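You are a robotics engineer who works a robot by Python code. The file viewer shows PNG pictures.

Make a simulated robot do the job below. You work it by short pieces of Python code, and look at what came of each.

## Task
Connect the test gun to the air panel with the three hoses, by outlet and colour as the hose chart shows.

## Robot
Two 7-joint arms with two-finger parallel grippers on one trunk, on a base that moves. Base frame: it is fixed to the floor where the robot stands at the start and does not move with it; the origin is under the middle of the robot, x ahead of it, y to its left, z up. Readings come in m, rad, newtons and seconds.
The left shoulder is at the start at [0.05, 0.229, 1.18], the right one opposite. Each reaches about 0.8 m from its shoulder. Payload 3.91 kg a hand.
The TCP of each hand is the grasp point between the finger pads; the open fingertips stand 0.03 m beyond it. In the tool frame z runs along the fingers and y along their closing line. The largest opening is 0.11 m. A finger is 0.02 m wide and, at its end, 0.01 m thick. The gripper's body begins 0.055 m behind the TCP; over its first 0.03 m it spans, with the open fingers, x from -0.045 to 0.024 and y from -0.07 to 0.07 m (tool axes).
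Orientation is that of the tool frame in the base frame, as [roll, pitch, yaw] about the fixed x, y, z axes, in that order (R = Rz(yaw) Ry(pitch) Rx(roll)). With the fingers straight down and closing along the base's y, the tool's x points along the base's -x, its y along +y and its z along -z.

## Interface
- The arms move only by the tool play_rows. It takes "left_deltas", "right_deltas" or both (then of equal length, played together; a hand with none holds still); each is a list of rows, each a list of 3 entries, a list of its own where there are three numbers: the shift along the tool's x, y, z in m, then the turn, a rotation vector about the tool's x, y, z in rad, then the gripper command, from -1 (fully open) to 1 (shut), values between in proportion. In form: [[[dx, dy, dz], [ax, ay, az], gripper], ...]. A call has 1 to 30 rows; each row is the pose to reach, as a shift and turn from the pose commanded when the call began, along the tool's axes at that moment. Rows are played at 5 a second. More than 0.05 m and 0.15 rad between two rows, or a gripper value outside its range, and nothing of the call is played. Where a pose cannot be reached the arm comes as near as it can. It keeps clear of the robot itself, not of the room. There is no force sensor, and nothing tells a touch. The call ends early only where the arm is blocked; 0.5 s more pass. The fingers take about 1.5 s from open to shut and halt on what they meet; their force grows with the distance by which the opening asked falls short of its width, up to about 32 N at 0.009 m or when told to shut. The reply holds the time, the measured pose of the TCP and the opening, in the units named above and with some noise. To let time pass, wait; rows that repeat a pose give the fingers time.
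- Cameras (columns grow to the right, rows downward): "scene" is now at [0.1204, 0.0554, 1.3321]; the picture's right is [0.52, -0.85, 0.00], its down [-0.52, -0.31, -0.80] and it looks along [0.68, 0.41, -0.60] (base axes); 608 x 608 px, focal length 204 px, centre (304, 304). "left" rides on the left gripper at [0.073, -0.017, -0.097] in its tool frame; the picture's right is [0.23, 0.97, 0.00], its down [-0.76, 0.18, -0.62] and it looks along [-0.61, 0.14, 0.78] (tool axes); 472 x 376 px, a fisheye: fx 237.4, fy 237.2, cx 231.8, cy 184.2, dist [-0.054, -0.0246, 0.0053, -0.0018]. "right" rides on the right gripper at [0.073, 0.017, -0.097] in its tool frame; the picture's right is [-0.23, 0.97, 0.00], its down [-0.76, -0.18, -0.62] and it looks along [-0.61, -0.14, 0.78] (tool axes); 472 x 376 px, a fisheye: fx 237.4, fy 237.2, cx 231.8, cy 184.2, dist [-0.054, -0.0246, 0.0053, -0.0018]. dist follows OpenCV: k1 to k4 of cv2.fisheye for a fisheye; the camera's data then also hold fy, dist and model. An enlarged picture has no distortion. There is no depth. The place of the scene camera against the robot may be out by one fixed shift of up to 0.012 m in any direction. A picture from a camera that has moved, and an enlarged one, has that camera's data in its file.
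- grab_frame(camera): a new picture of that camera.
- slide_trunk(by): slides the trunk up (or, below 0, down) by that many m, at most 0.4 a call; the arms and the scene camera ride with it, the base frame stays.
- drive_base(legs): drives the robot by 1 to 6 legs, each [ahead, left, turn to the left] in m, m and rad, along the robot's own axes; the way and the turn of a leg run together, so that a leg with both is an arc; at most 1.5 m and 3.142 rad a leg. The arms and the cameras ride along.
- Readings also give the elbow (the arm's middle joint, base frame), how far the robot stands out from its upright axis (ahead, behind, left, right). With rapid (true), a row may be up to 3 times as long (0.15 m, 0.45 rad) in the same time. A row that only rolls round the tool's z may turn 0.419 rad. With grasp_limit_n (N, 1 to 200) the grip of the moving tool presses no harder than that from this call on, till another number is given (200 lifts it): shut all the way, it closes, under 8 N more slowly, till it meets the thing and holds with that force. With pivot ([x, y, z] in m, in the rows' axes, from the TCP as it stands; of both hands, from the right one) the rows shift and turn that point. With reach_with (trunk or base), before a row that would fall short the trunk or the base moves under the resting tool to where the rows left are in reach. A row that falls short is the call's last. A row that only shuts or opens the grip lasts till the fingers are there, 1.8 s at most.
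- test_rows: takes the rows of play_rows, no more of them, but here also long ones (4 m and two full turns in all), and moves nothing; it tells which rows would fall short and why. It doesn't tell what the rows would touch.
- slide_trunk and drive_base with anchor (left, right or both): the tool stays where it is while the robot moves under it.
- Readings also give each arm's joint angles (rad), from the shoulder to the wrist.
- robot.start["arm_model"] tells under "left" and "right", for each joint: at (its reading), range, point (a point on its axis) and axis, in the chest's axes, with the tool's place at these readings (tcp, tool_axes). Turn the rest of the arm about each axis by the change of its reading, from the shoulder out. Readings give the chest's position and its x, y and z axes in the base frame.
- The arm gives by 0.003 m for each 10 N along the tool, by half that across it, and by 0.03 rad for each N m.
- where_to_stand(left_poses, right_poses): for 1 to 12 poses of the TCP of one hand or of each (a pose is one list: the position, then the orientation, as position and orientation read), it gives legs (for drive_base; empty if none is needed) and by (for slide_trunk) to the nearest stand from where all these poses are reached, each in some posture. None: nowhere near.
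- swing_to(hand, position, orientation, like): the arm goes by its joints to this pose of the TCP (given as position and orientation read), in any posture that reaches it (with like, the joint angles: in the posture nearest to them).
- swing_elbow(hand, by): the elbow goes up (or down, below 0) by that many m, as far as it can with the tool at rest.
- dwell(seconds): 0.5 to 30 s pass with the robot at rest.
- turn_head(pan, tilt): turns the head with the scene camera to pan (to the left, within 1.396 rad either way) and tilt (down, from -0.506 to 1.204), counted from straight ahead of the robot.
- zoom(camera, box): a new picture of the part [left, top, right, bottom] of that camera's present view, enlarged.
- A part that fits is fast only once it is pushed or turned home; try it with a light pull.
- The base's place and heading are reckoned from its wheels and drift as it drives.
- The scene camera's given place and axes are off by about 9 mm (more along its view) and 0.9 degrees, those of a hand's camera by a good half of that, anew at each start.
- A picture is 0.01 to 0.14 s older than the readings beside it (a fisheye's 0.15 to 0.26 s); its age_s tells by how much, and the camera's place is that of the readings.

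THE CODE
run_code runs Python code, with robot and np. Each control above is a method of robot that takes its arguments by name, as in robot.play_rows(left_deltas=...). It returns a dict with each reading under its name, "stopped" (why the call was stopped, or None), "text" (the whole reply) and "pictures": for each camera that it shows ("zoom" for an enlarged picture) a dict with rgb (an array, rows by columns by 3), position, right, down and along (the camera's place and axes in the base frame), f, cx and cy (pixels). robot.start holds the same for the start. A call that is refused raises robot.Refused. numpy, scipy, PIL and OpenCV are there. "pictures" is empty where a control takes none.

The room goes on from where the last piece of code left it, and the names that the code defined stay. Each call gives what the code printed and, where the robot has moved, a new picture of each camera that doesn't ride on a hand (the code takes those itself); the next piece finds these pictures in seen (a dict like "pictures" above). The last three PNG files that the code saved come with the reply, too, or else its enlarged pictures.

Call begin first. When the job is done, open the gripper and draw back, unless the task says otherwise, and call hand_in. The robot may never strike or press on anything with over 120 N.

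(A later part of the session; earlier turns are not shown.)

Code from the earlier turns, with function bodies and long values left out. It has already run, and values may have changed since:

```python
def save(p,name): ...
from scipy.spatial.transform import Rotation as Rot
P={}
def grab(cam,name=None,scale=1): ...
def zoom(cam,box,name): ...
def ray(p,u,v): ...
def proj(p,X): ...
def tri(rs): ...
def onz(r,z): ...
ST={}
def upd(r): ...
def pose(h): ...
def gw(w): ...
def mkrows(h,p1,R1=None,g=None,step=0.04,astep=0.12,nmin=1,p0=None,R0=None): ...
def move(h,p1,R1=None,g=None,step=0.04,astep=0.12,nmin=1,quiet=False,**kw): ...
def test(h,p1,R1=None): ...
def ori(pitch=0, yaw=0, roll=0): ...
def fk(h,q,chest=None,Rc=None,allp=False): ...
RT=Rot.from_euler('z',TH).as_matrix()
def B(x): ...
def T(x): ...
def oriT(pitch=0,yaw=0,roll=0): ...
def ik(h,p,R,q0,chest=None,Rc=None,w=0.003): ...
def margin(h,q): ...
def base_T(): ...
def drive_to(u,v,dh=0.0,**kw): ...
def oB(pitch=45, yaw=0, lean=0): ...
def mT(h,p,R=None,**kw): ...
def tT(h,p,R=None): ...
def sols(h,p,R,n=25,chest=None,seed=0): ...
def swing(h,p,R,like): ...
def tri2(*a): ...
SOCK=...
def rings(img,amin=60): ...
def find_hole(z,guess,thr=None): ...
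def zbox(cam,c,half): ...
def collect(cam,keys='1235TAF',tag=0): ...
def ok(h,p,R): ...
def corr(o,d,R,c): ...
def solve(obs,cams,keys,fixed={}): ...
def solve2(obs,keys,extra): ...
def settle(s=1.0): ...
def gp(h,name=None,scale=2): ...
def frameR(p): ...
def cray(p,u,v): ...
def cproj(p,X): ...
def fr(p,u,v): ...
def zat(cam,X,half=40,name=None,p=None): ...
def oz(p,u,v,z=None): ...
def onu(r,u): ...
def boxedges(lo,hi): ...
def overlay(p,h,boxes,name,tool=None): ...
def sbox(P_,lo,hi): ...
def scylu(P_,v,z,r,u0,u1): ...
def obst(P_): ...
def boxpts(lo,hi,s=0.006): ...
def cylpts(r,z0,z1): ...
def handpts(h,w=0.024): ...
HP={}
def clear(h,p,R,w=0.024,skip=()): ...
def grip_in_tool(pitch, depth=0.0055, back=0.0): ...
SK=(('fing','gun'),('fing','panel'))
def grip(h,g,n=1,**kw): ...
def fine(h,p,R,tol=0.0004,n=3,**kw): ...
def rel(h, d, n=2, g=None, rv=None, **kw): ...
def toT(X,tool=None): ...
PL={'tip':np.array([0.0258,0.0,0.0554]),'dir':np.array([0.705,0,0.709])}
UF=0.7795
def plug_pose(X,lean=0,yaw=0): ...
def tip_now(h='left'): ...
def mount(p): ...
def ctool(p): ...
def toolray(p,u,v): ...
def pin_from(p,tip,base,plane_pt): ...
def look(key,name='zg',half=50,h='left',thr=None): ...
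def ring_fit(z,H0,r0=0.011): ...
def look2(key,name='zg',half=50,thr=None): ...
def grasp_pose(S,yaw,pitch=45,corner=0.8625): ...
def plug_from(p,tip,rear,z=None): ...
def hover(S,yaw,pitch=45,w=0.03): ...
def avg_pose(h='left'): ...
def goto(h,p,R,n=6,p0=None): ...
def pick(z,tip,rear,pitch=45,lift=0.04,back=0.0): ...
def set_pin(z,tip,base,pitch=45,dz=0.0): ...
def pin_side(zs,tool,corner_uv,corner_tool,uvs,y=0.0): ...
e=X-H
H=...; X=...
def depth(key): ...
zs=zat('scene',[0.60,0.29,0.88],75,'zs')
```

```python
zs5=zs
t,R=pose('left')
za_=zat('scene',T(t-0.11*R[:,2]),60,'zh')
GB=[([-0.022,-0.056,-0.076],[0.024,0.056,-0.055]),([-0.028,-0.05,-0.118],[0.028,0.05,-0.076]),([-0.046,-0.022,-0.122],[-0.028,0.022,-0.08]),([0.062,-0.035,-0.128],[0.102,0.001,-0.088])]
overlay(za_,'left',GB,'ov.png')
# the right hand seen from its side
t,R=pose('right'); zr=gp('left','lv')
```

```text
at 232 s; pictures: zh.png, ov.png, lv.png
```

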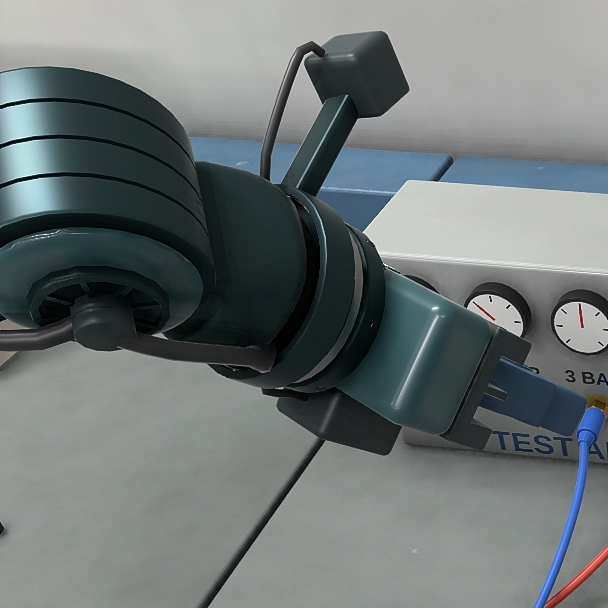

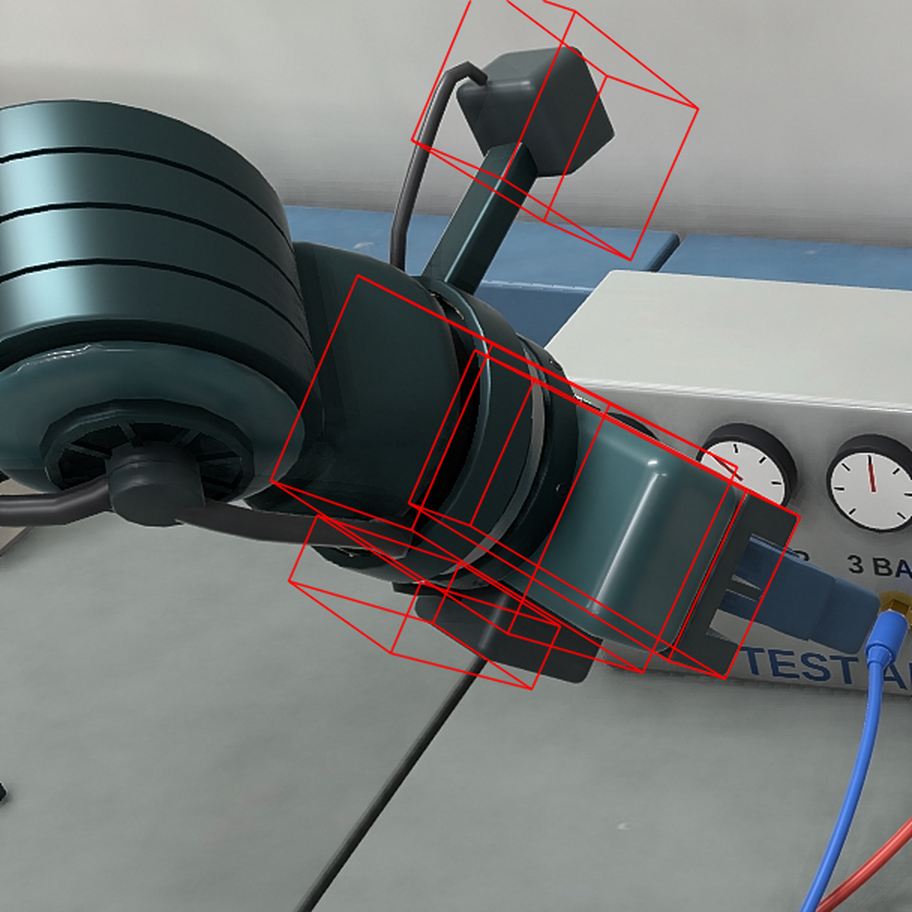

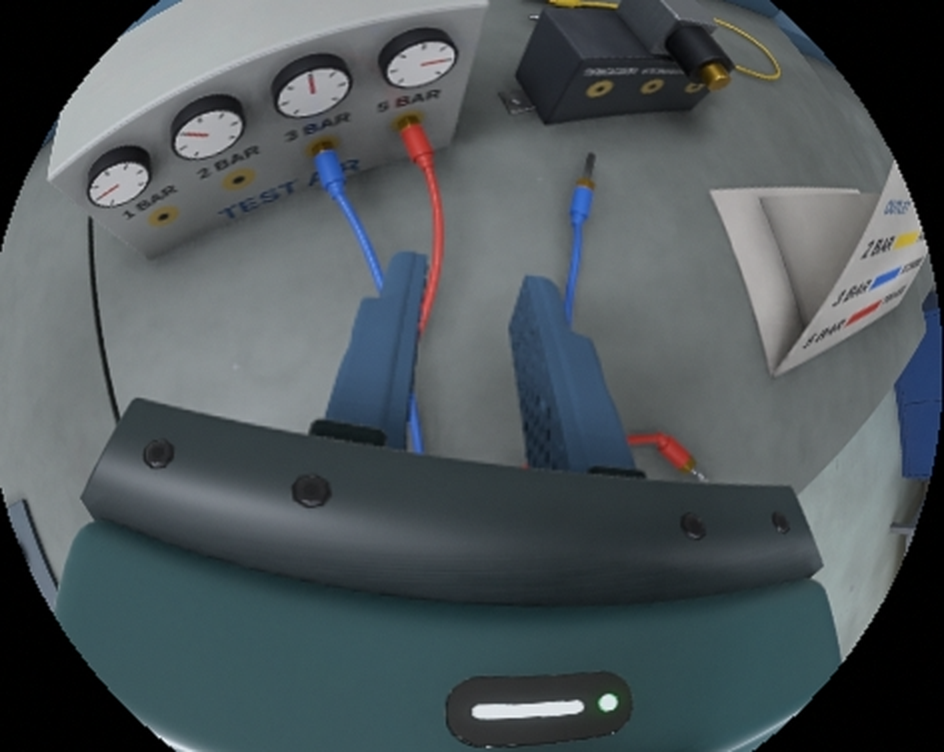

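```python
def handpts(h,w=0.024):
    sg=-1 if h=='left' else 1
    parts={'body':np.vstack([boxpts([-0.022,-0.056,-0.076],[0.024,0.056,-0.055]),boxpts([-0.028,-0.051,-0.116],[0.028,0.051,-0.076]),boxpts([-0.047,-0.024,-0.114],[-0.028,0.024,-0.068]),cylpts(0.042,-0.165,-0.118)]),
           'cam':boxpts([0.064,sg*0.017-0.018,-0.126],[0.100,sg*0.017+0.018,-0.09]),
           'fing':np.vstack([boxpts([-0.01,s*w/2 if s>0 else -w/2-0.015,-0.055],[0.01,w/2+0.015 if s>0 else -w/2,0.008]) for s in(1,-1)]+[boxpts([-0.01,s*w/2 if s>0 else -w/2-0.01,0.008],[0.01,w/2+0.01 if s>0 else -w/2,0.03]) for s in(1,-1)])}
    rng=np.random.default_rng(0); n=rng.normal(size=(400,3)); n/=np.linalg.norm(n,axis=1)[:,None]
    parts['wrist']=n*0.06+[0,0,-0.19]
    return parts
HP.clear()
from scipy.spatial import cKDTree
def curve(pts):
    pts=np.array(pts,float); return np.vstack([np.linspace(a,b,15) for a,b in zip(pts[:-1],pts[1:])])
hA=cKDTree(curve([[0.78,0.1345,0.91],[0.735,0.1345,0.91],[0.70,0.14,0.903],[0.66,0.16,0.885],[0.60,0.21,0.865]]))
hT=cKDTree(curve([[0.78,0.189,0.91],[0.735,0.189,0.91],[0.70,0.20,0.903],[0.66,0.23,0.885],[0.60,0.30,0.87]]))
def hoseclear(p,R,w=0.024):
    pt=np.vstack(list(HP['left',w].values())); Q=np.array(p)+pt@(RT.T@R).T
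    return hA.query(Q)[0].min()-0.003,hT.query(Q)[0].min()-0.003
for pitch in (32,36,40,44):
    for lean in (30,38,45,52,58):
        R=oB(pitch,0,lean); g,fw=grip_in_tool(pitch,0.006); best={}; hc=[]
        for du in (-0.036,-0.025,-0.012,0):
            p=SOCK['F']+[du-0.019,0,0]-RT.T@R@g
            for d,n,k in clear('left',p,R,skip=SK): best[k]=min(best.get(k,9),d)
            hc.append(hoseclear(p,R))
        print(pitch,lean,{k:round(best[k]*1000) for k in('chart','chartback','nozzle','table')},'hoses A,T',(np.min(hc,0)*1000).round())
```

```text
32 30 {'chart': 5, 'chartback': 6, 'nozzle': 1, 'table': 32} hoses A,T [17. 41.]
32 38 {'chart': 13, 'chartback': 17, 'nozzle': 1, 'table': 30} hoses A,T [13. 29.]
32 45 {'chart': 25, 'chartback': 25, 'nozzle': 1, 'table': 29} hoses A,T [ 8. 18.]
32 52 {'chart': 36, 'chartback': 27, 'nozzle': 1, 'table': 27} hoses A,T [3. 8.]
32 58 {'chart': 44, 'chartback': 29, 'nozzle': 1, 'table': 27} hoses A,T [-1. -1.]
36 30 {'chart': 2, 'chartback': 4, 'nozzle': 6, 'table': 32} hoses A,T [17. 41.]
36 38 {'chart': 7, 'chartback': 15, 'nozzle': 6, 'table': 30} hoses A,T [13. 29.]
36 45 {'chart': 19, 'chartback': 24, 'nozzle': 6, 'table': 29} hoses A,T [ 8. 18.]
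36 52 {'chart': 30, 'chartback': 26, 'nozzle': 6, 'table': 27} hoses A,T [3. 8.]
36 58 {'chart': 38, 'chartback': 28, 'nozzle': 6, 'table': 27} hoses A,T [-1.  1.]
40 30 {'chart': 0, 'chartback': 2, 'nozzle': 11, 'table': 32} hoses A,T [17. 42.]
40 38 {'chart': 2, 'chartback': 12, 'nozzle': 11, 'table': 30} hoses A,T [13. 29.]
40 45 {'chart': 13, 'chartback': 21, 'nozzle': 11, 'table': 29} hoses A,T [ 8. 19.]
40 52 {'chart': 24, 'chartback': 25, 'nozzle': 11, 'table': 27} hoses A,T [ 3. 10.]
40 58 {'chart': 32, 'chartback': 27, 'nozzle': 11, 'table': 27} hoses A,T [-1.  3.]
44 30 {'chart': -1, 'chartback': 0, 'nozzle': 16, 'table': 32} hoses A,T [17. 42.]
44 38 {'chart': -2, 'chartback': 9, 'nozzle': 16, 'table': 30} hoses A,T [12. 30.]
44 45 {'chart': 7, 'chartback': 18, 'nozzle': 16, 'table': 29} hoses A,T [ 6. 20.]
44 52 {'chart': 18, 'chartback': 24, 'nozzle': 16, 'table': 27} hoses A,T [-2. 12.]
44 58 {'chart': 26, 'chartback': 27, 'nozzle': 16, 'table': 26} hoses A,T [-2.  6.]
at 232 s; pictures: none, as the robot has not moved
```

```python
for key in 'AT':
  for pitch,lean in ((45,0),(45,10),(45,20),(45,28),(48,25),(48,32)):
        R=oB(pitch,0,lean); g,fw=grip_in_tool(pitch,0.006); best={}
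        for du in (-0.045,-0.036,-0.025,-0.012,0):
            p=SOCK[key]+[du-0.019,0,0]-RT.T@R@g
            for d,n,k in clear('left',p,R,0.028,skip=SK): best[k]=min(best.get(k,9),d)
        print(key,pitch,lean,{k:round(best[k]*1000) for k in('chart','chartback','nozzle','table','panel')})
S,yaw=plug_from(zs5,(453,189),(402,226))
zg=hover(S,yaw,47)
```

```text
A 45 0 {'chart': -4, 'chartback': 24, 'nozzle': 13, 'table': 44, 'panel': 121}
A 45 10 {'chart': 2, 'chartback': 32, 'nozzle': 10, 'table': 40, 'panel': 110}
A 45 20 {'chart': 16, 'chartback': 42, 'nozzle': 7, 'table': 36, 'panel': 88}
A 45 28 {'chart': 27, 'chartback': 52, 'nozzle': 5, 'table': 33, 'panel': 68}
A 48 25 {'chart': 21, 'chartback': 46, 'nozzle': 8, 'table': 34, 'panel': 78}
A 48 32 {'chart': 30, 'chartback': 54, 'nozzle': 5, 'table': 32, 'panel': 62}
T 45 0 {'chart': 38, 'chartback': 78, 'nozzle': 18, 'table': 44, 'panel': 76}
T 45 10 {'chart': 56, 'chartback': 87, 'nozzle': 21, 'table': 40, 'panel': 68}
T 45 20 {'chart': 68, 'chartback': 97, 'nozzle': 22, 'table': 36, 'panel': 48}
T 45 28 {'chart': 77, 'chartback': 106, 'nozzle': 22, 'table': 33, 'panel': 33}
T 48 25 {'chart': 71, 'chartback': 101, 'nozzle': 22, 'table': 34, 'panel': 43}
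T 48 32 {'chart': 80, 'chartback': 109, 'nozzle': 23, 'table': 32, 'panel': 34}
tip [0.746  0.1975 0.8685] rear [0.698  0.2334 0.8685] len 0.0600 yaw -36.8 S [0.7072 0.2265 0.8685]
[0.6954 0.2353 0.8903] [(0.0015, 'fing', 'table'), (0.0413, 'body', 'table'), (0.0492, 'fing', 'gun')]
left T [0.6933 0.2358 0.921 ] err [-0.0021  0.0005  0.0007] aerr 0.006 w 0.0296 elbowT [0.4482 0.5754 1.1268] q [1.391, 0.553, -1.737, 1.672, -2.36, 0.674, 0.857]
at 235 s; pictures: scene, zg.png
```

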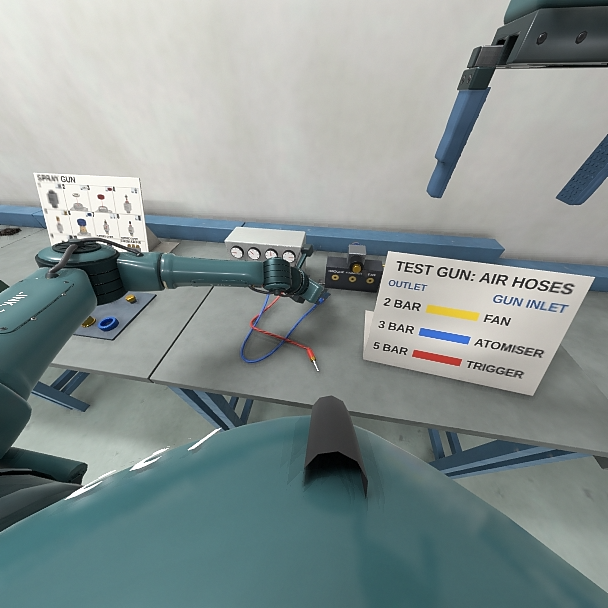

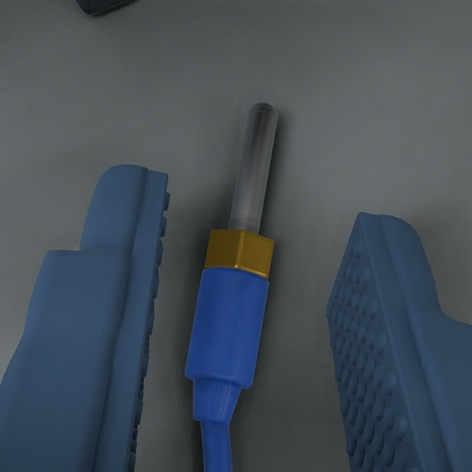

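```python
zg,zs=pick(zg,(264,102),(218,380),47,0.04,0.0015)
```

```text
tip [0.745  0.1962 0.8685] rear [0.6974 0.2333 0.8685] len 0.0604 yaw -38.0 S [0.7068 0.226  0.8685]
goto err mm [ 0.7  -0.67  2.12] aerr 0.0032
at grasp err mm [ 1.26  0.46 -0.75]
left width 0.0125
width 0.0125
at 243 s; pictures: scene, zg0.png, zg.png, zs.png
```

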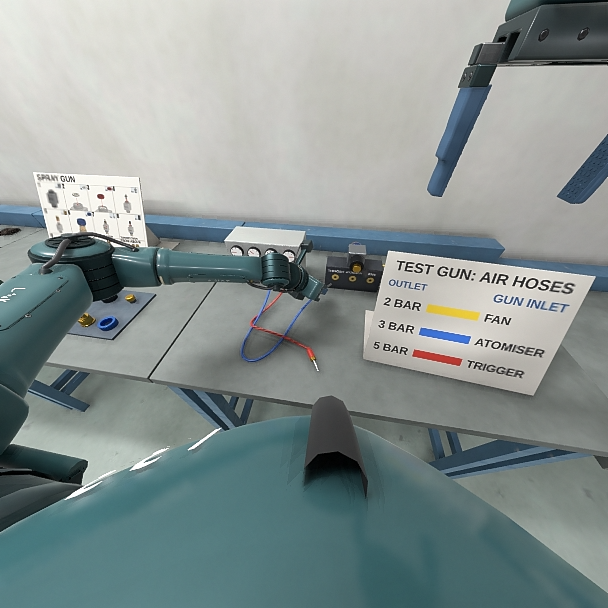

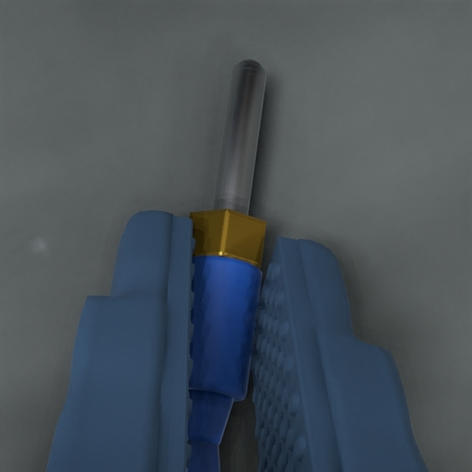

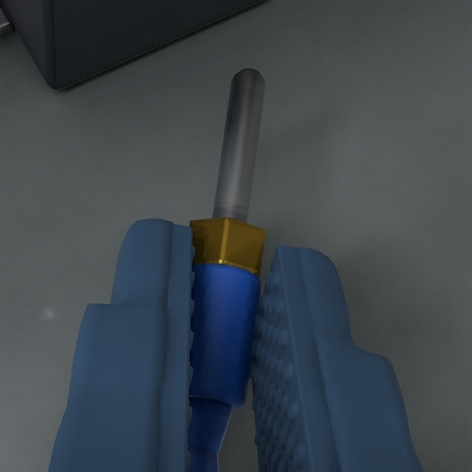

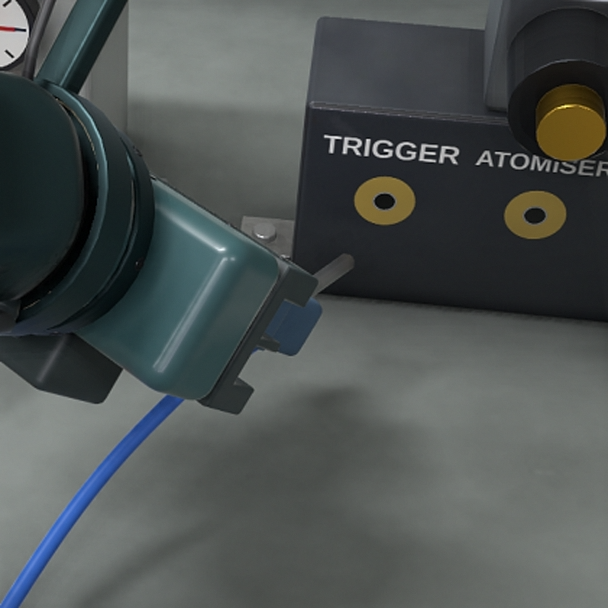

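```python
set_pin(zg,(247,86),(231,218),47,0.0005)
def pathclear(h,ways,w=0.014,tip=True,skip=(('fing','table'),)):
    t,R=pose(h); cur=(T(t),R); worst={}
    for p,R1 in ways:
        rv=Rot.from_matrix(cur[1].T@R1).as_rotvec()
        for s in np.linspace(0,1,9):
            pp=cur[0]+(np.array(p)-cur[0])*s; RR=cur[1]@Rot.from_rotvec(rv*s).as_matrix()
            for d,n,k in clear(h,pp,RR,w,skip):
                if d<worst.get(k,(9,))[0]: worst[k]=(d,n)
            if tip:
                X=pp+RT.T@RR@PL['tip']; d=min(v[0] for k,v in obst(X[None]).items())
                if d<worst.get('tip',(9,))[0]: worst['tip']=(round(float(d),4),'tip')
        cur=(np.array(p),R1)
    print({k:(round(v[0]*1000),v[1]) for k,v in worst.items()}); return min(v[0] for v in worst.values())
ways=[plug_pose([0.755,0.16,0.912],24,-15),plug_pose(SOCK['A']+[-0.016,0,0],24)]
if pathclear('left',ways)>0.008 and ok('left',*ways[1]):
    for p,R in ways: mT('left',p,R,step=0.008,astep=0.04)
    settle(); X,H=look2('A',thr=0.5)
```

```text
[array([ 0.0261, -0.0013,  0.0592]), array([ 0.0091, -0.0008,  0.041 ])]
pin dir [ 0.6819 -0.02    0.7312] finger corner behind tip centre 0.03232357153574418
{'gun': (48, 'fing'), 'panel': (58, 'body'), 'table': (67, 'body'), 'nozzle': (38, 'fing'), 'chart': (19, 'body'), 'chartback': (44, 'body'), 'rail': (269, 'fing'), 'tip': (16, 'tip')}
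left T [0.6992 0.183  0.93  ] err [ 0.0013  0.     -0.002 ] aerr 0.007 w 0.0124 elbowT [0.449  0.5417 1.0804] q [1.222, 0.428, -1.511, 1.621, -2.517, 0.796, 1.4]
left T [0.7021 0.1408 0.9324] err [-0.0003 -0.0012  0.0015] aerr 0.006 w 0.0124 elbowT [0.4606 0.4779 1.0548] q [1.168, 0.215, -1.459, 1.531, -2.758, 1.087, 1.681]
hole [0.7795 0.1348 0.9086] map [0.7795 0.1345 0.9109] tip [0.7619 0.1345 0.9123] dir [1.     0.001  0.0033] tip-hole mm [-17.62  -0.32   3.77]
  ring n 90 r 0.01111 H [0.7794 0.135  0.909 ] tip-hole mm [-17.49  -0.5    3.3 ]
at 250 s; pictures: scene, zg.png
```

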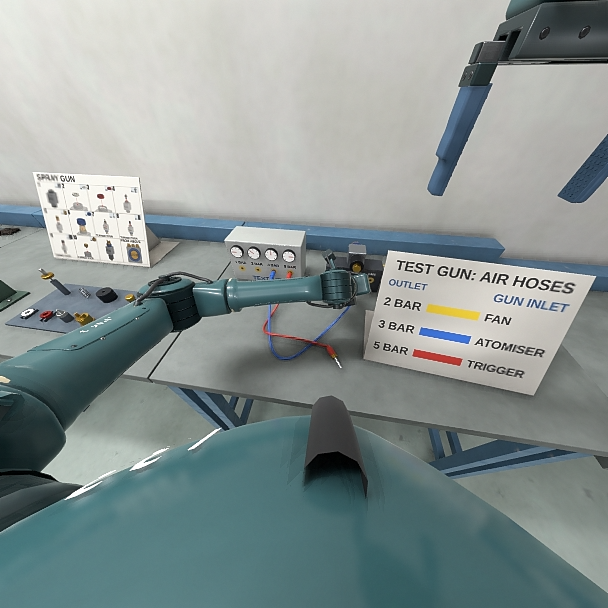

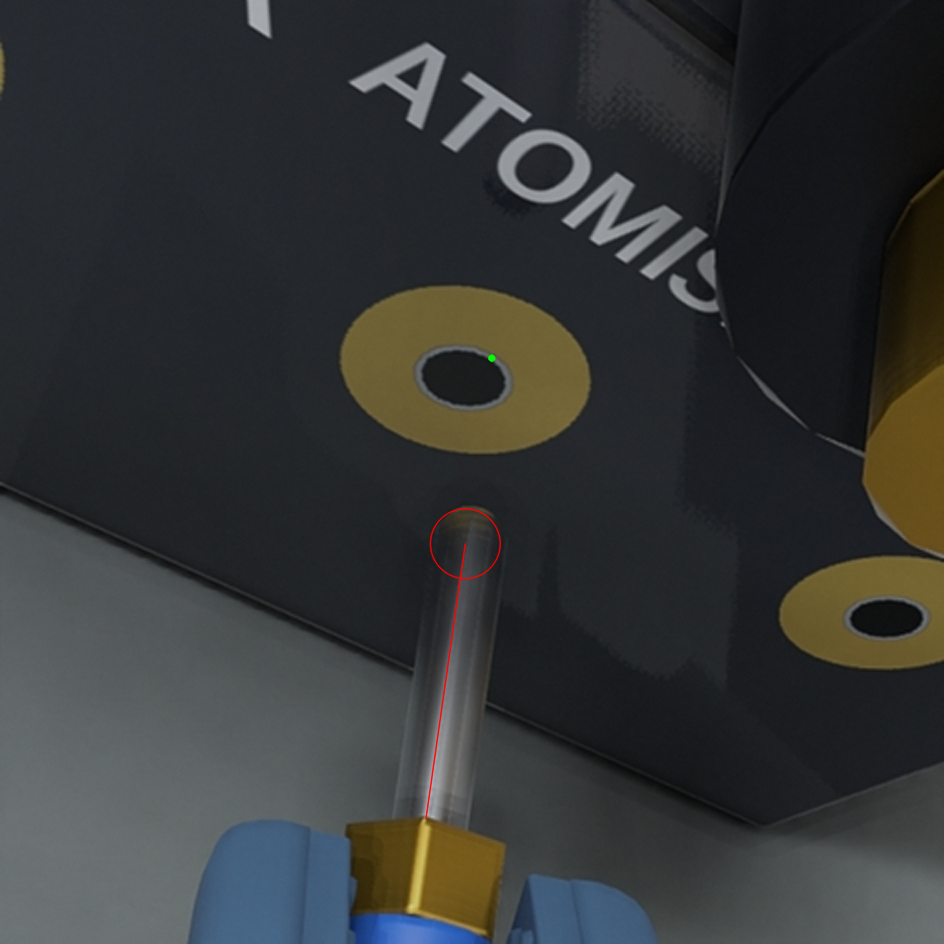

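```python
set_pin(P['zg'],(234.8,271),(216.3,410),47,0.0005)
r=upd(robot.swing_elbow(hand='left',by=0.10)); print(ST['left_joint angles'],T(ST['left_elbow'])); settle(); X,H=look2('A',thr=0.5)
e=X-H; rel('left',[0.005,-e[1],-e[2]],4); settle(0.7); X,H=look2('A','zg1',thr=0.5)
```

```text
[array([ 0.0262, -0.0009,  0.0593]), array([ 0.009 , -0.0007,  0.0409])]
pin dir [ 0.682  -0.0086  0.7313] finger corner behind tip centre 0.032498190605258395
[1.51, 0.171, -1.915, 1.522, -2.609, 0.916, 2.07] [0.4881 0.4665 1.1571]
hole [0.7795 0.1349 0.9086] map [0.7795 0.1345 0.9109] tip [0.7619 0.1339 0.9122] dir [1.     0.0011 0.0032] tip-hole mm [-17.58  -0.98   3.59]
  ring n 90 r 0.01110 H [0.7795 0.135  0.9089] tip-hole mm [-17.62  -1.05   3.3 ]
hole [0.7795 0.1354 0.9104] map [0.7795 0.1345 0.9109] tip [0.7679 0.1353 0.909 ] dir [1.     0.0011 0.0045] tip-hole mm [-11.6   -0.18  -1.37]
  ring n 90 r 0.01100 H [0.7804 0.1349 0.9097] tip-hole mm [-12.46   0.34  -0.67]
at 254 s; pictures: scene, zg.png, zg1.png
```

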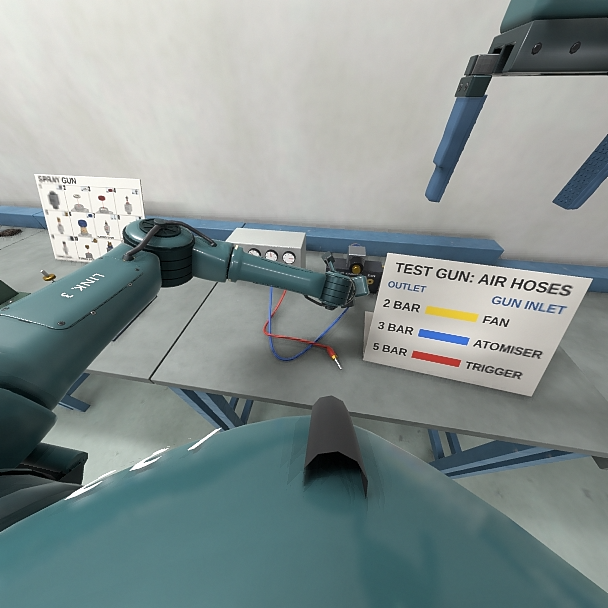

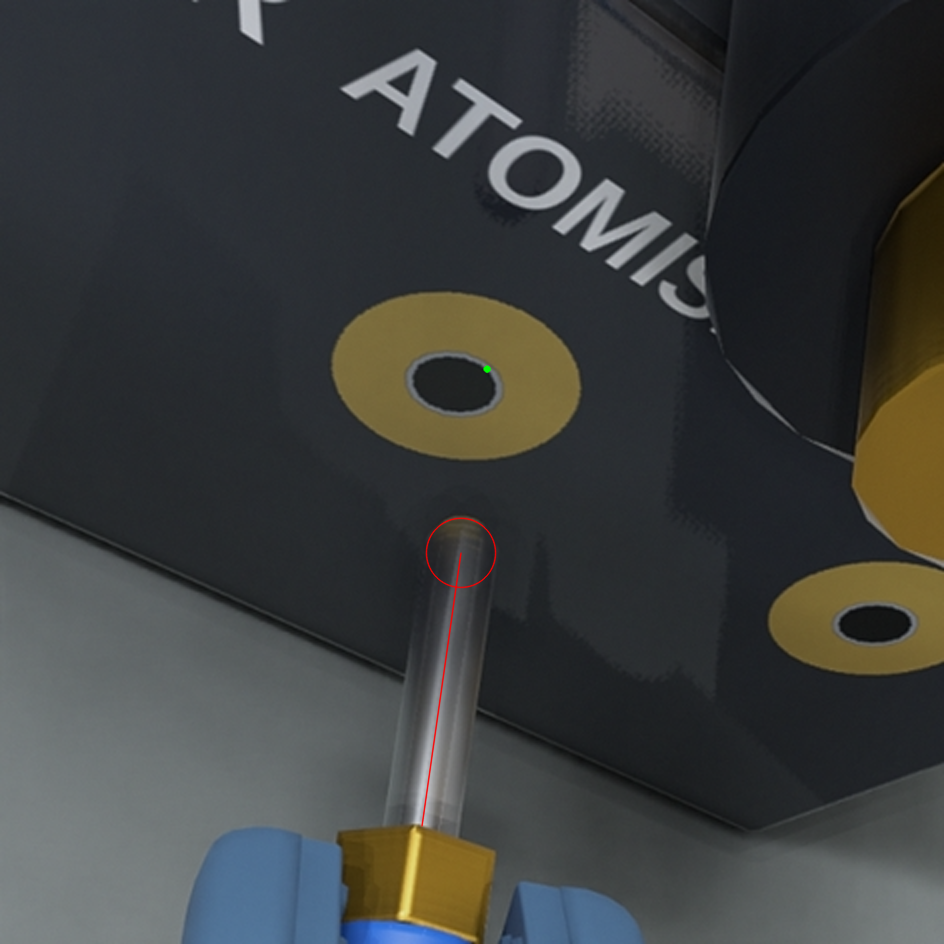

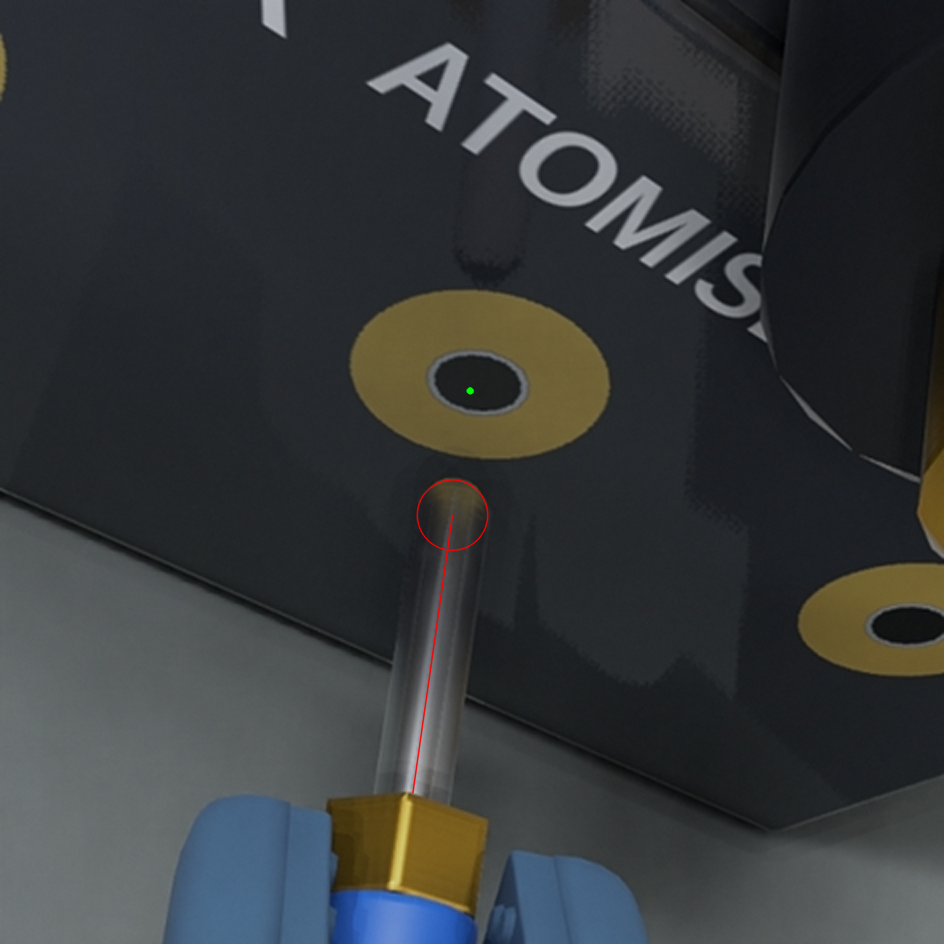

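```python
RR0=0.01103
rel('left',[0.006,0,0.0013],4); settle(0.7); X,H=look2('A','zg1',thr=0.5)
e=X-H
if abs(e[1])<0.0015 and abs(e[2])<0.0015:
    rel('left',[0,-e[1]*0.8,-e[2]*0.7],2); rel('left',[0.010,0,0],6); settle(0.7); X,H=look2('A','zg2',thr=0.5); print(ST['left_joint angles'])
```

```text
no hole found; tip [0.7731 0.1358 0.9104] dir [1.     0.0003 0.0041] tip-map mm [-6.42  1.34 -0.45]
  ring n 84 r 0.01105 H [0.7794 0.1358 0.911 ] tip-hole mm [-6.28 -0.02 -0.59]
no hole found; tip [0.7834 0.133  0.9089] dir [ 1.     -0.0022 -0.0048] tip-map mm [ 3.94 -1.45 -1.97]
  ring n 85 r 0.01094 H [0.7801 0.1337 0.9101] tip-hole mm [ 3.31 -0.67 -1.2 ]
[1.499, 0.157, -1.906, 1.433, -2.569, 0.853, 2.007]
at 259 s; pictures: scene, zg1.png, zg2.png
```

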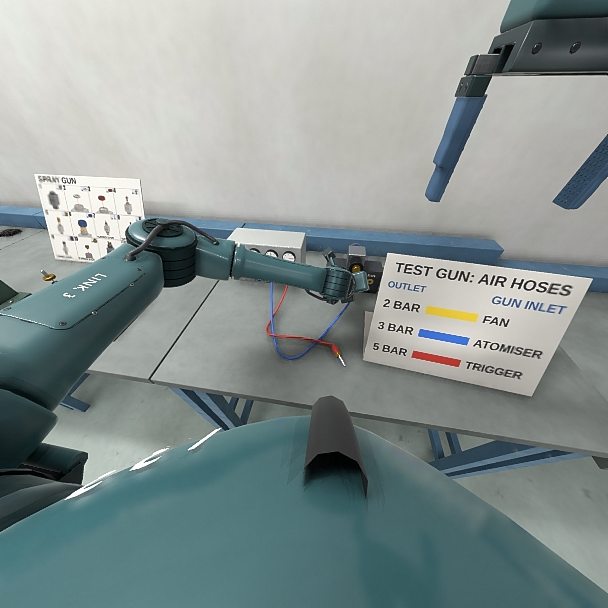

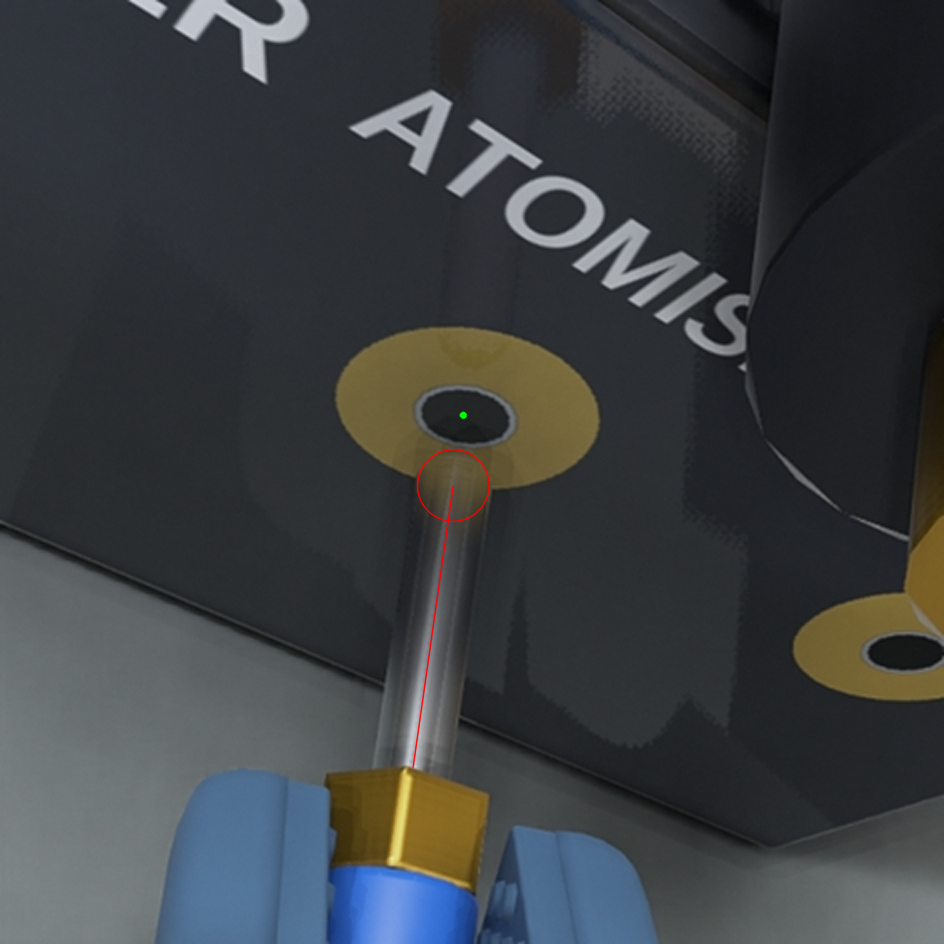

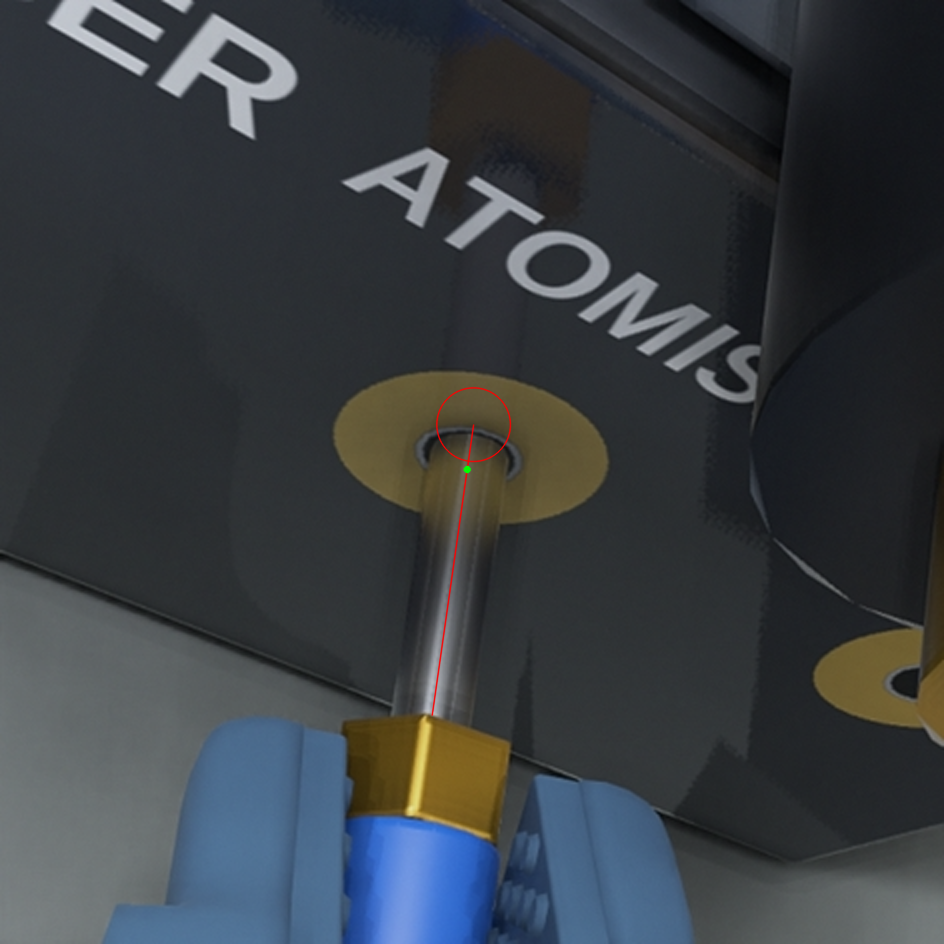

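```python
up=np.array([0,np.sin(np.radians(24)),np.cos(np.radians(24))]); U=np.array([1.,0,0])
rel('left',-up*0.0012,2)
rel('left',U*0.010,6); settle(0.5); depth('A')
rel('left',U*0.010-up*0.0005,6); settle(0.5); depth('A'); look2('A','zg1',40,0.5)
rel('left',U*0.006-up*0.0003,4); settle(0.5); depth('A')
rel('left',U*0.003,3); settle(0.5); depth('A'); look2('A','zg2',40,0.5)
rel('left',U*0.003,3); settle(0.5); depth('A'); look2('A','zg3',40,0.5)
t,R=avg_pose(); print(clear('left',T(t),R,0.014,SK)[:3])
```

```text
depth mm 10.7 lat [ 0.1 -2.2] dir [ 1.     -0.0028 -0.0011] w 0.0124
depth mm 17.7 lat [ 0.3 -1.1] dir [ 1.     -0.0012 -0.0089] w 0.0124
no hole found; tip [0.7964 0.1348 0.9093] dir [ 1.      0.0001 -0.01  ] tip-map mm [16.85  0.26 -1.64]
  ring n 84 r 0.01106 H [0.7793 0.1353 0.9104] tip-hole mm [17.03 -0.53 -1.17]
depth mm 23.7 lat [-0.1 -1.3] dir [ 1.     -0.0014 -0.0074] w 0.0124
depth mm 25.2 lat [-0.5 -1.7] dir [ 1.      0.0008 -0.0087] w 0.0124
no hole found; tip [0.8052 0.1344 0.9095] dir [ 1.      0.002  -0.0076] tip-map mm [25.73 -0.05 -1.45]
  ring n 58 r 0.01089 H [0.7802 0.1348 0.9103] tip-hole mm [24.99 -0.36 -0.87]
depth mm 27.9 lat [-1.2 -1.5] dir [ 0.9999 -0.0002 -0.0114] w 0.0124
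no hole found; tip [0.8073 0.1322 0.9094] dir [ 0.9999  0.0002 -0.0112] tip-map mm [27.81 -2.33 -1.48]
no ring
[(0.008, 'fing', 'nozzle'), (0.0192, 'body', 'nozzle'), (0.0364, 'fing', 'table')]
at 273 s; pictures: scene, zg1.png, zg2.png, zg3.png
```

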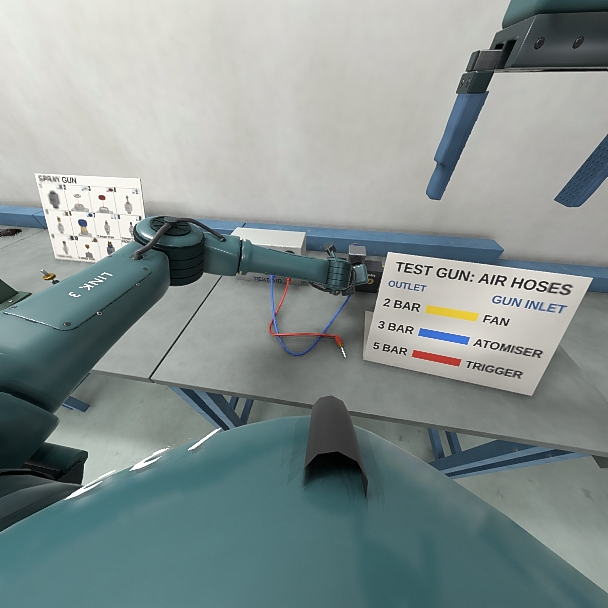

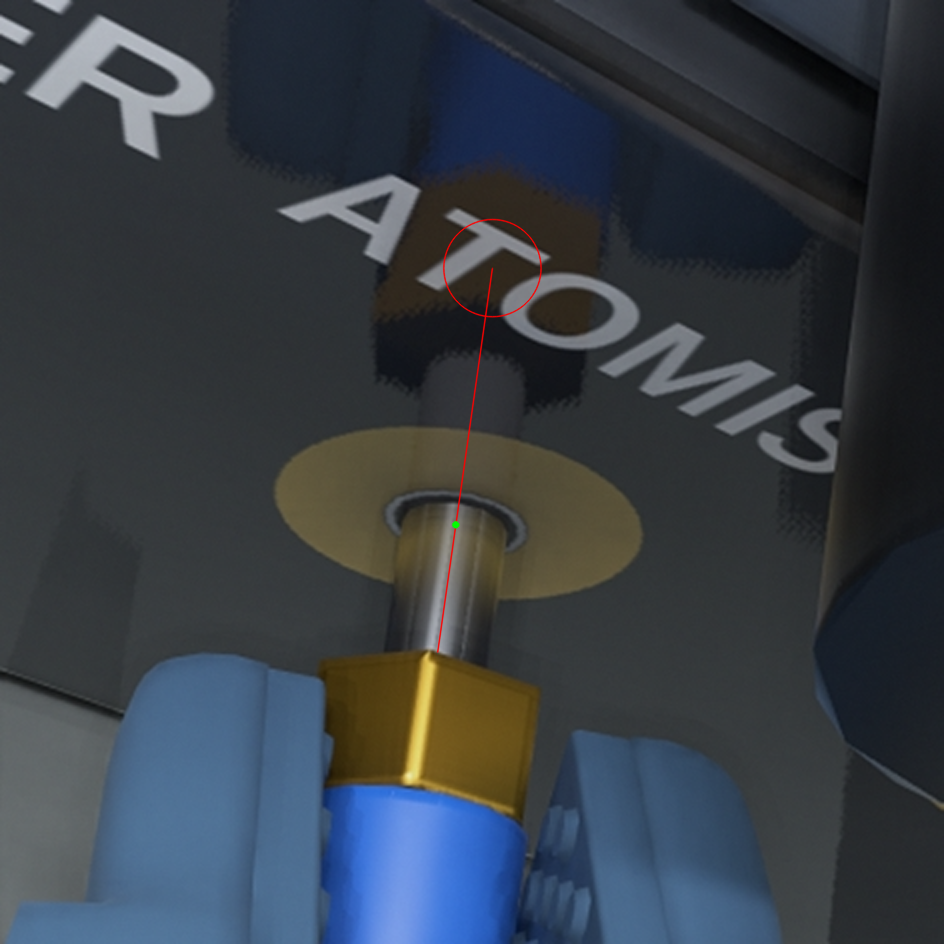

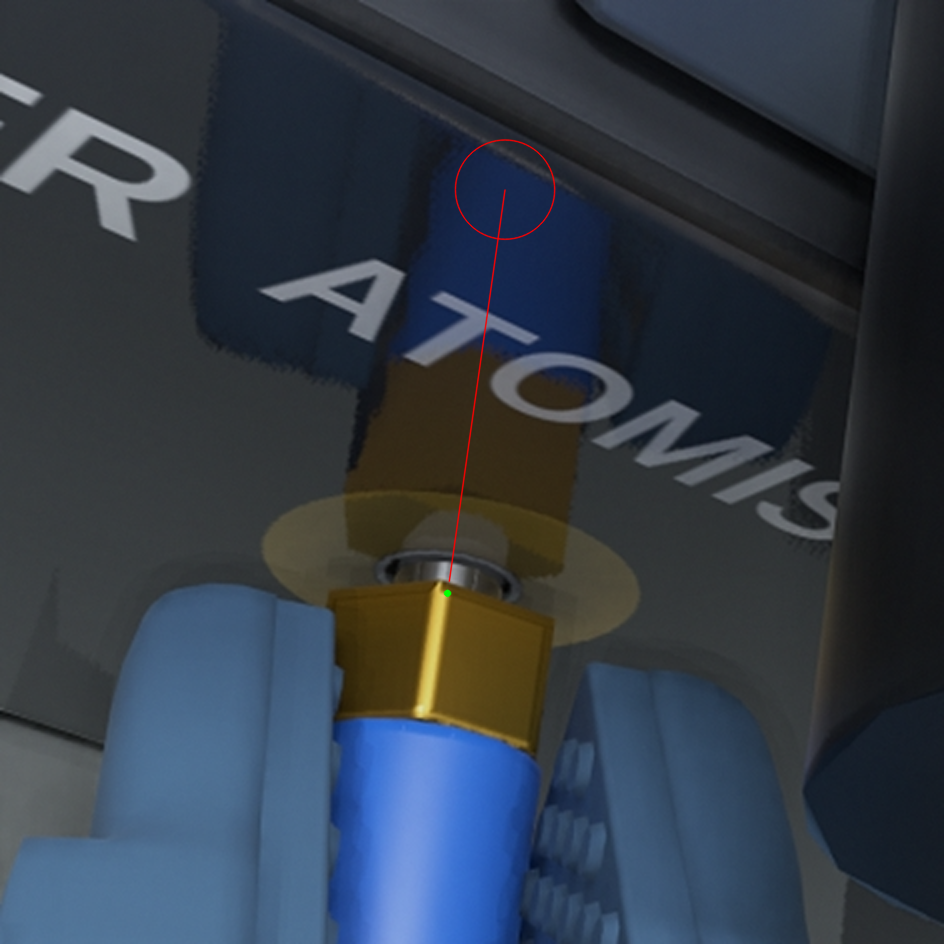

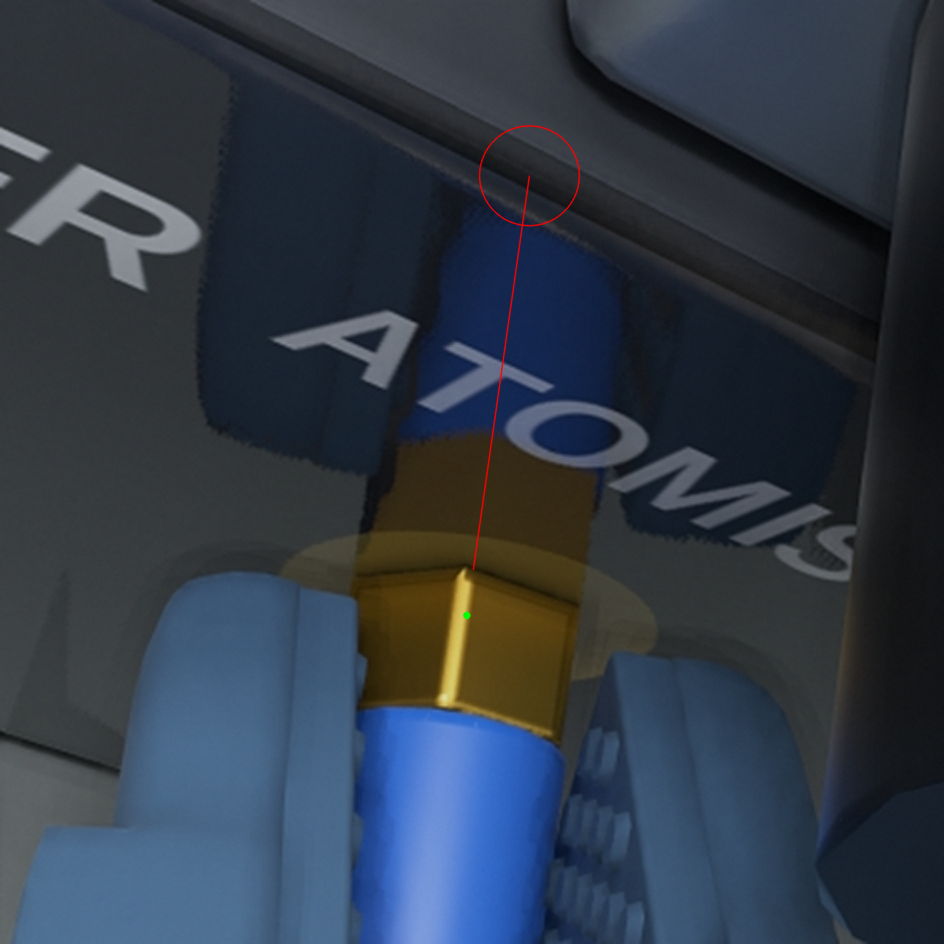

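```python
rel('left',U*0.002,2); settle(0.5); depth('A')
rel('left',-U*0.0095+up*0.0006,4); settle(0.5); depth('A')
rel('left',-U*0.002,2); settle(0.5); depth('A')
rel('left',U*0.0015,2); grip('left',gw(0.024)); settle(0.5); depth('A'); look2('A','zg1',40,0.5)
t,R=pose('left'); p=T(t)
ways=[(p-U*0.025+up*0.018,R),(p-U*0.045+up*0.05+[0,0.02,0],R),(np.array([0.64,0.27,1.03]),oB(45,-20,10)),(np.array([0.62,0.38,1.05]),oB(45,-30))]
if pathclear('left',ways,0.024,False,SK)>0.005:
    for p,R in ways: mT('left',p,R,step=0.015,astep=0.06,quiet=True)
    settle(); zs=zat('scene',[0.62,0.27,0.88],75,'zs'); print(ST['left_joint angles'])
```

```text
depth mm 27.9 lat [-1.2 -1.6] dir [ 0.9999 -0.0002 -0.0117] w 0.0124
depth mm 28.5 lat [-0.9 -1.5] dir [ 1.     -0.0013 -0.0024] w 0.0124
depth mm 28.2 lat [ 0.5 -1.2] dir [1.     0.0002 0.0037] w 0.0124
left width 0.0235
depth mm 27.3 lat [-1.8 -0.5] dir [1.     0.001  0.0028] w 0.0235
no hole found; tip [0.8068 0.1328 0.9107] dir [1.     0.0011 0.0023] tip-map mm [27.3  -1.64 -0.19]
  ring n 50 r 0.01104 H [0.7794 0.1345 0.9115] tip-hole mm [27.35 -1.63 -0.79]
{'nozzle': (8, 'fing'), 'table': (34, 'fing'), 'chart': (28, 'body'), 'chartback': (43, 'body'), 'gun': (58, 'body'), 'panel': (82, 'cam'), 'rail': (226, 'fing')}
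[2.091, 1.025, -2.175, 2.152, -2.005, 0.67, 0.84]
at 294 s; pictures: scene, zg1.png, zs.png
```

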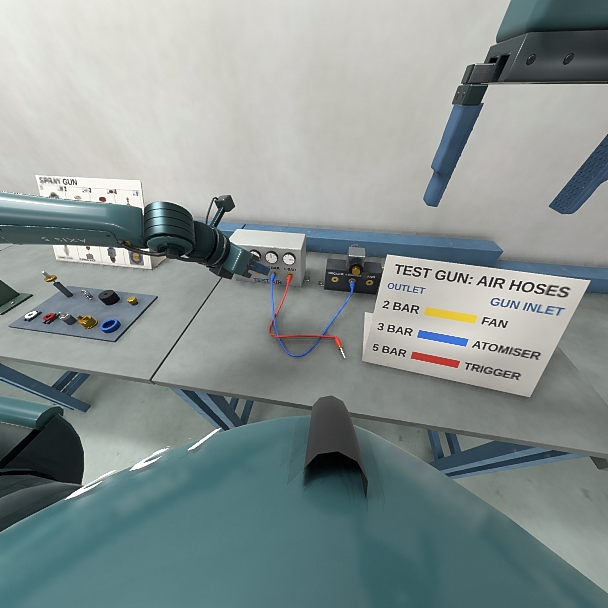

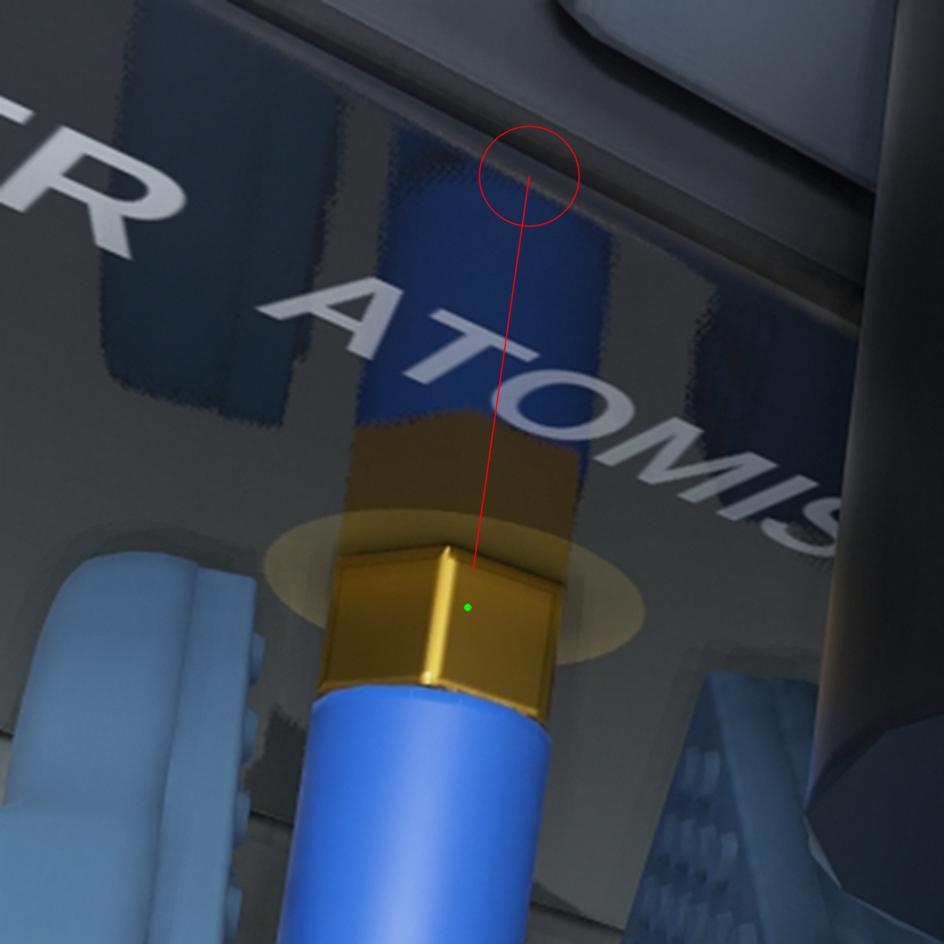

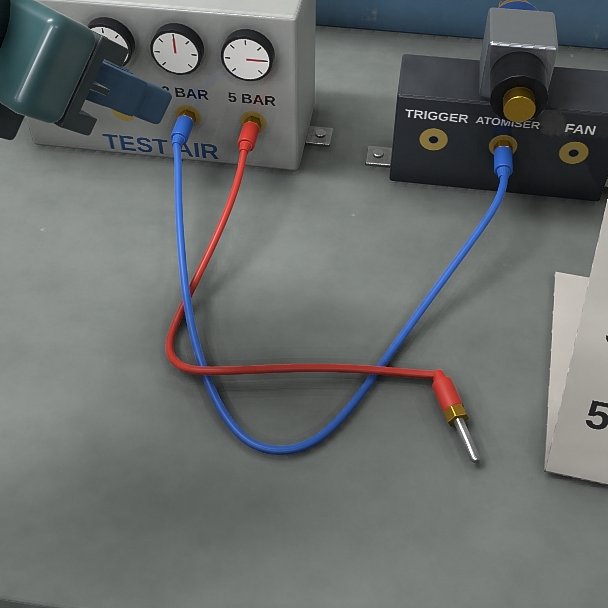

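```python
S,yaw=plug_from(zs,(477,462),(442,379))
pg,Rg=grasp_pose(S,yaw,43)
ways=[(np.array([0.58,0.28,1.02]),oB(45,-90)),(pg+[0,0,0.08],Rg)]
q=np.array(ST['left_joint angles'])
for p,R in ways+[(pg,Rg)]:
    q,e=ik('left',B(p),R,q); print(q.round(2),e)
if pathclear('left',ways,0.03,False)>0.02 and ok('left',*ways[0]):
    mT('left',*ways[0]); zg=hover(S,yaw,43)
    zs=zat('scene',S,35,'zs')
```

```text
tip [0.5211 0.1456 0.8685] rear [0.5793 0.1693 0.8685] len 0.0629 yaw -157.8 S [0.566  0.1639 0.8685]
[ 1.53  0.86 -1.63  1.84 -1.08  0.88 -0.8 ] 0.00016630087848018704
[ 1.43  0.06 -1.58  0.92 -0.96  1.71 -1.88] 0.00019400273161764307
[ 1.31 -0.   -1.64  0.76 -1.02  1.65 -2.02] 2.6616586345578574e-05
{'panel': (85, 'wrist'), 'table': (128, 'body'), 'gun': (114, 'body'), 'nozzle': (74, 'body'), 'chart': (29, 'body'), 'chartback': (75, 'body'), 'rail': (291, 'wrist')}
left T [0.5808 0.2784 1.0209] err [ 0.0008 -0.0016  0.0009] aerr 0.003 w 0.0235 elbowT [0.4014 0.6478 1.2106] q [1.696, 0.834, -1.829, 1.831, -0.946, 0.787, -0.881]
[0.5785 0.169  0.8913] [(0.0015, 'fing', 'table'), (0.0347, 'wrist', 'nozzle'), (0.0412, 'fing', 'chart')]
left T [0.5778 0.1696 0.9221] err [-0.0008  0.0006  0.0008] aerr 0.007 w 0.0295 elbowT [0.4845 0.4176 1.1347] q [1.414, 0.016, -1.761, 0.824, -0.866, 1.628, -2.009]
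at 306 s; pictures: scene, zg.png, zs.png
```

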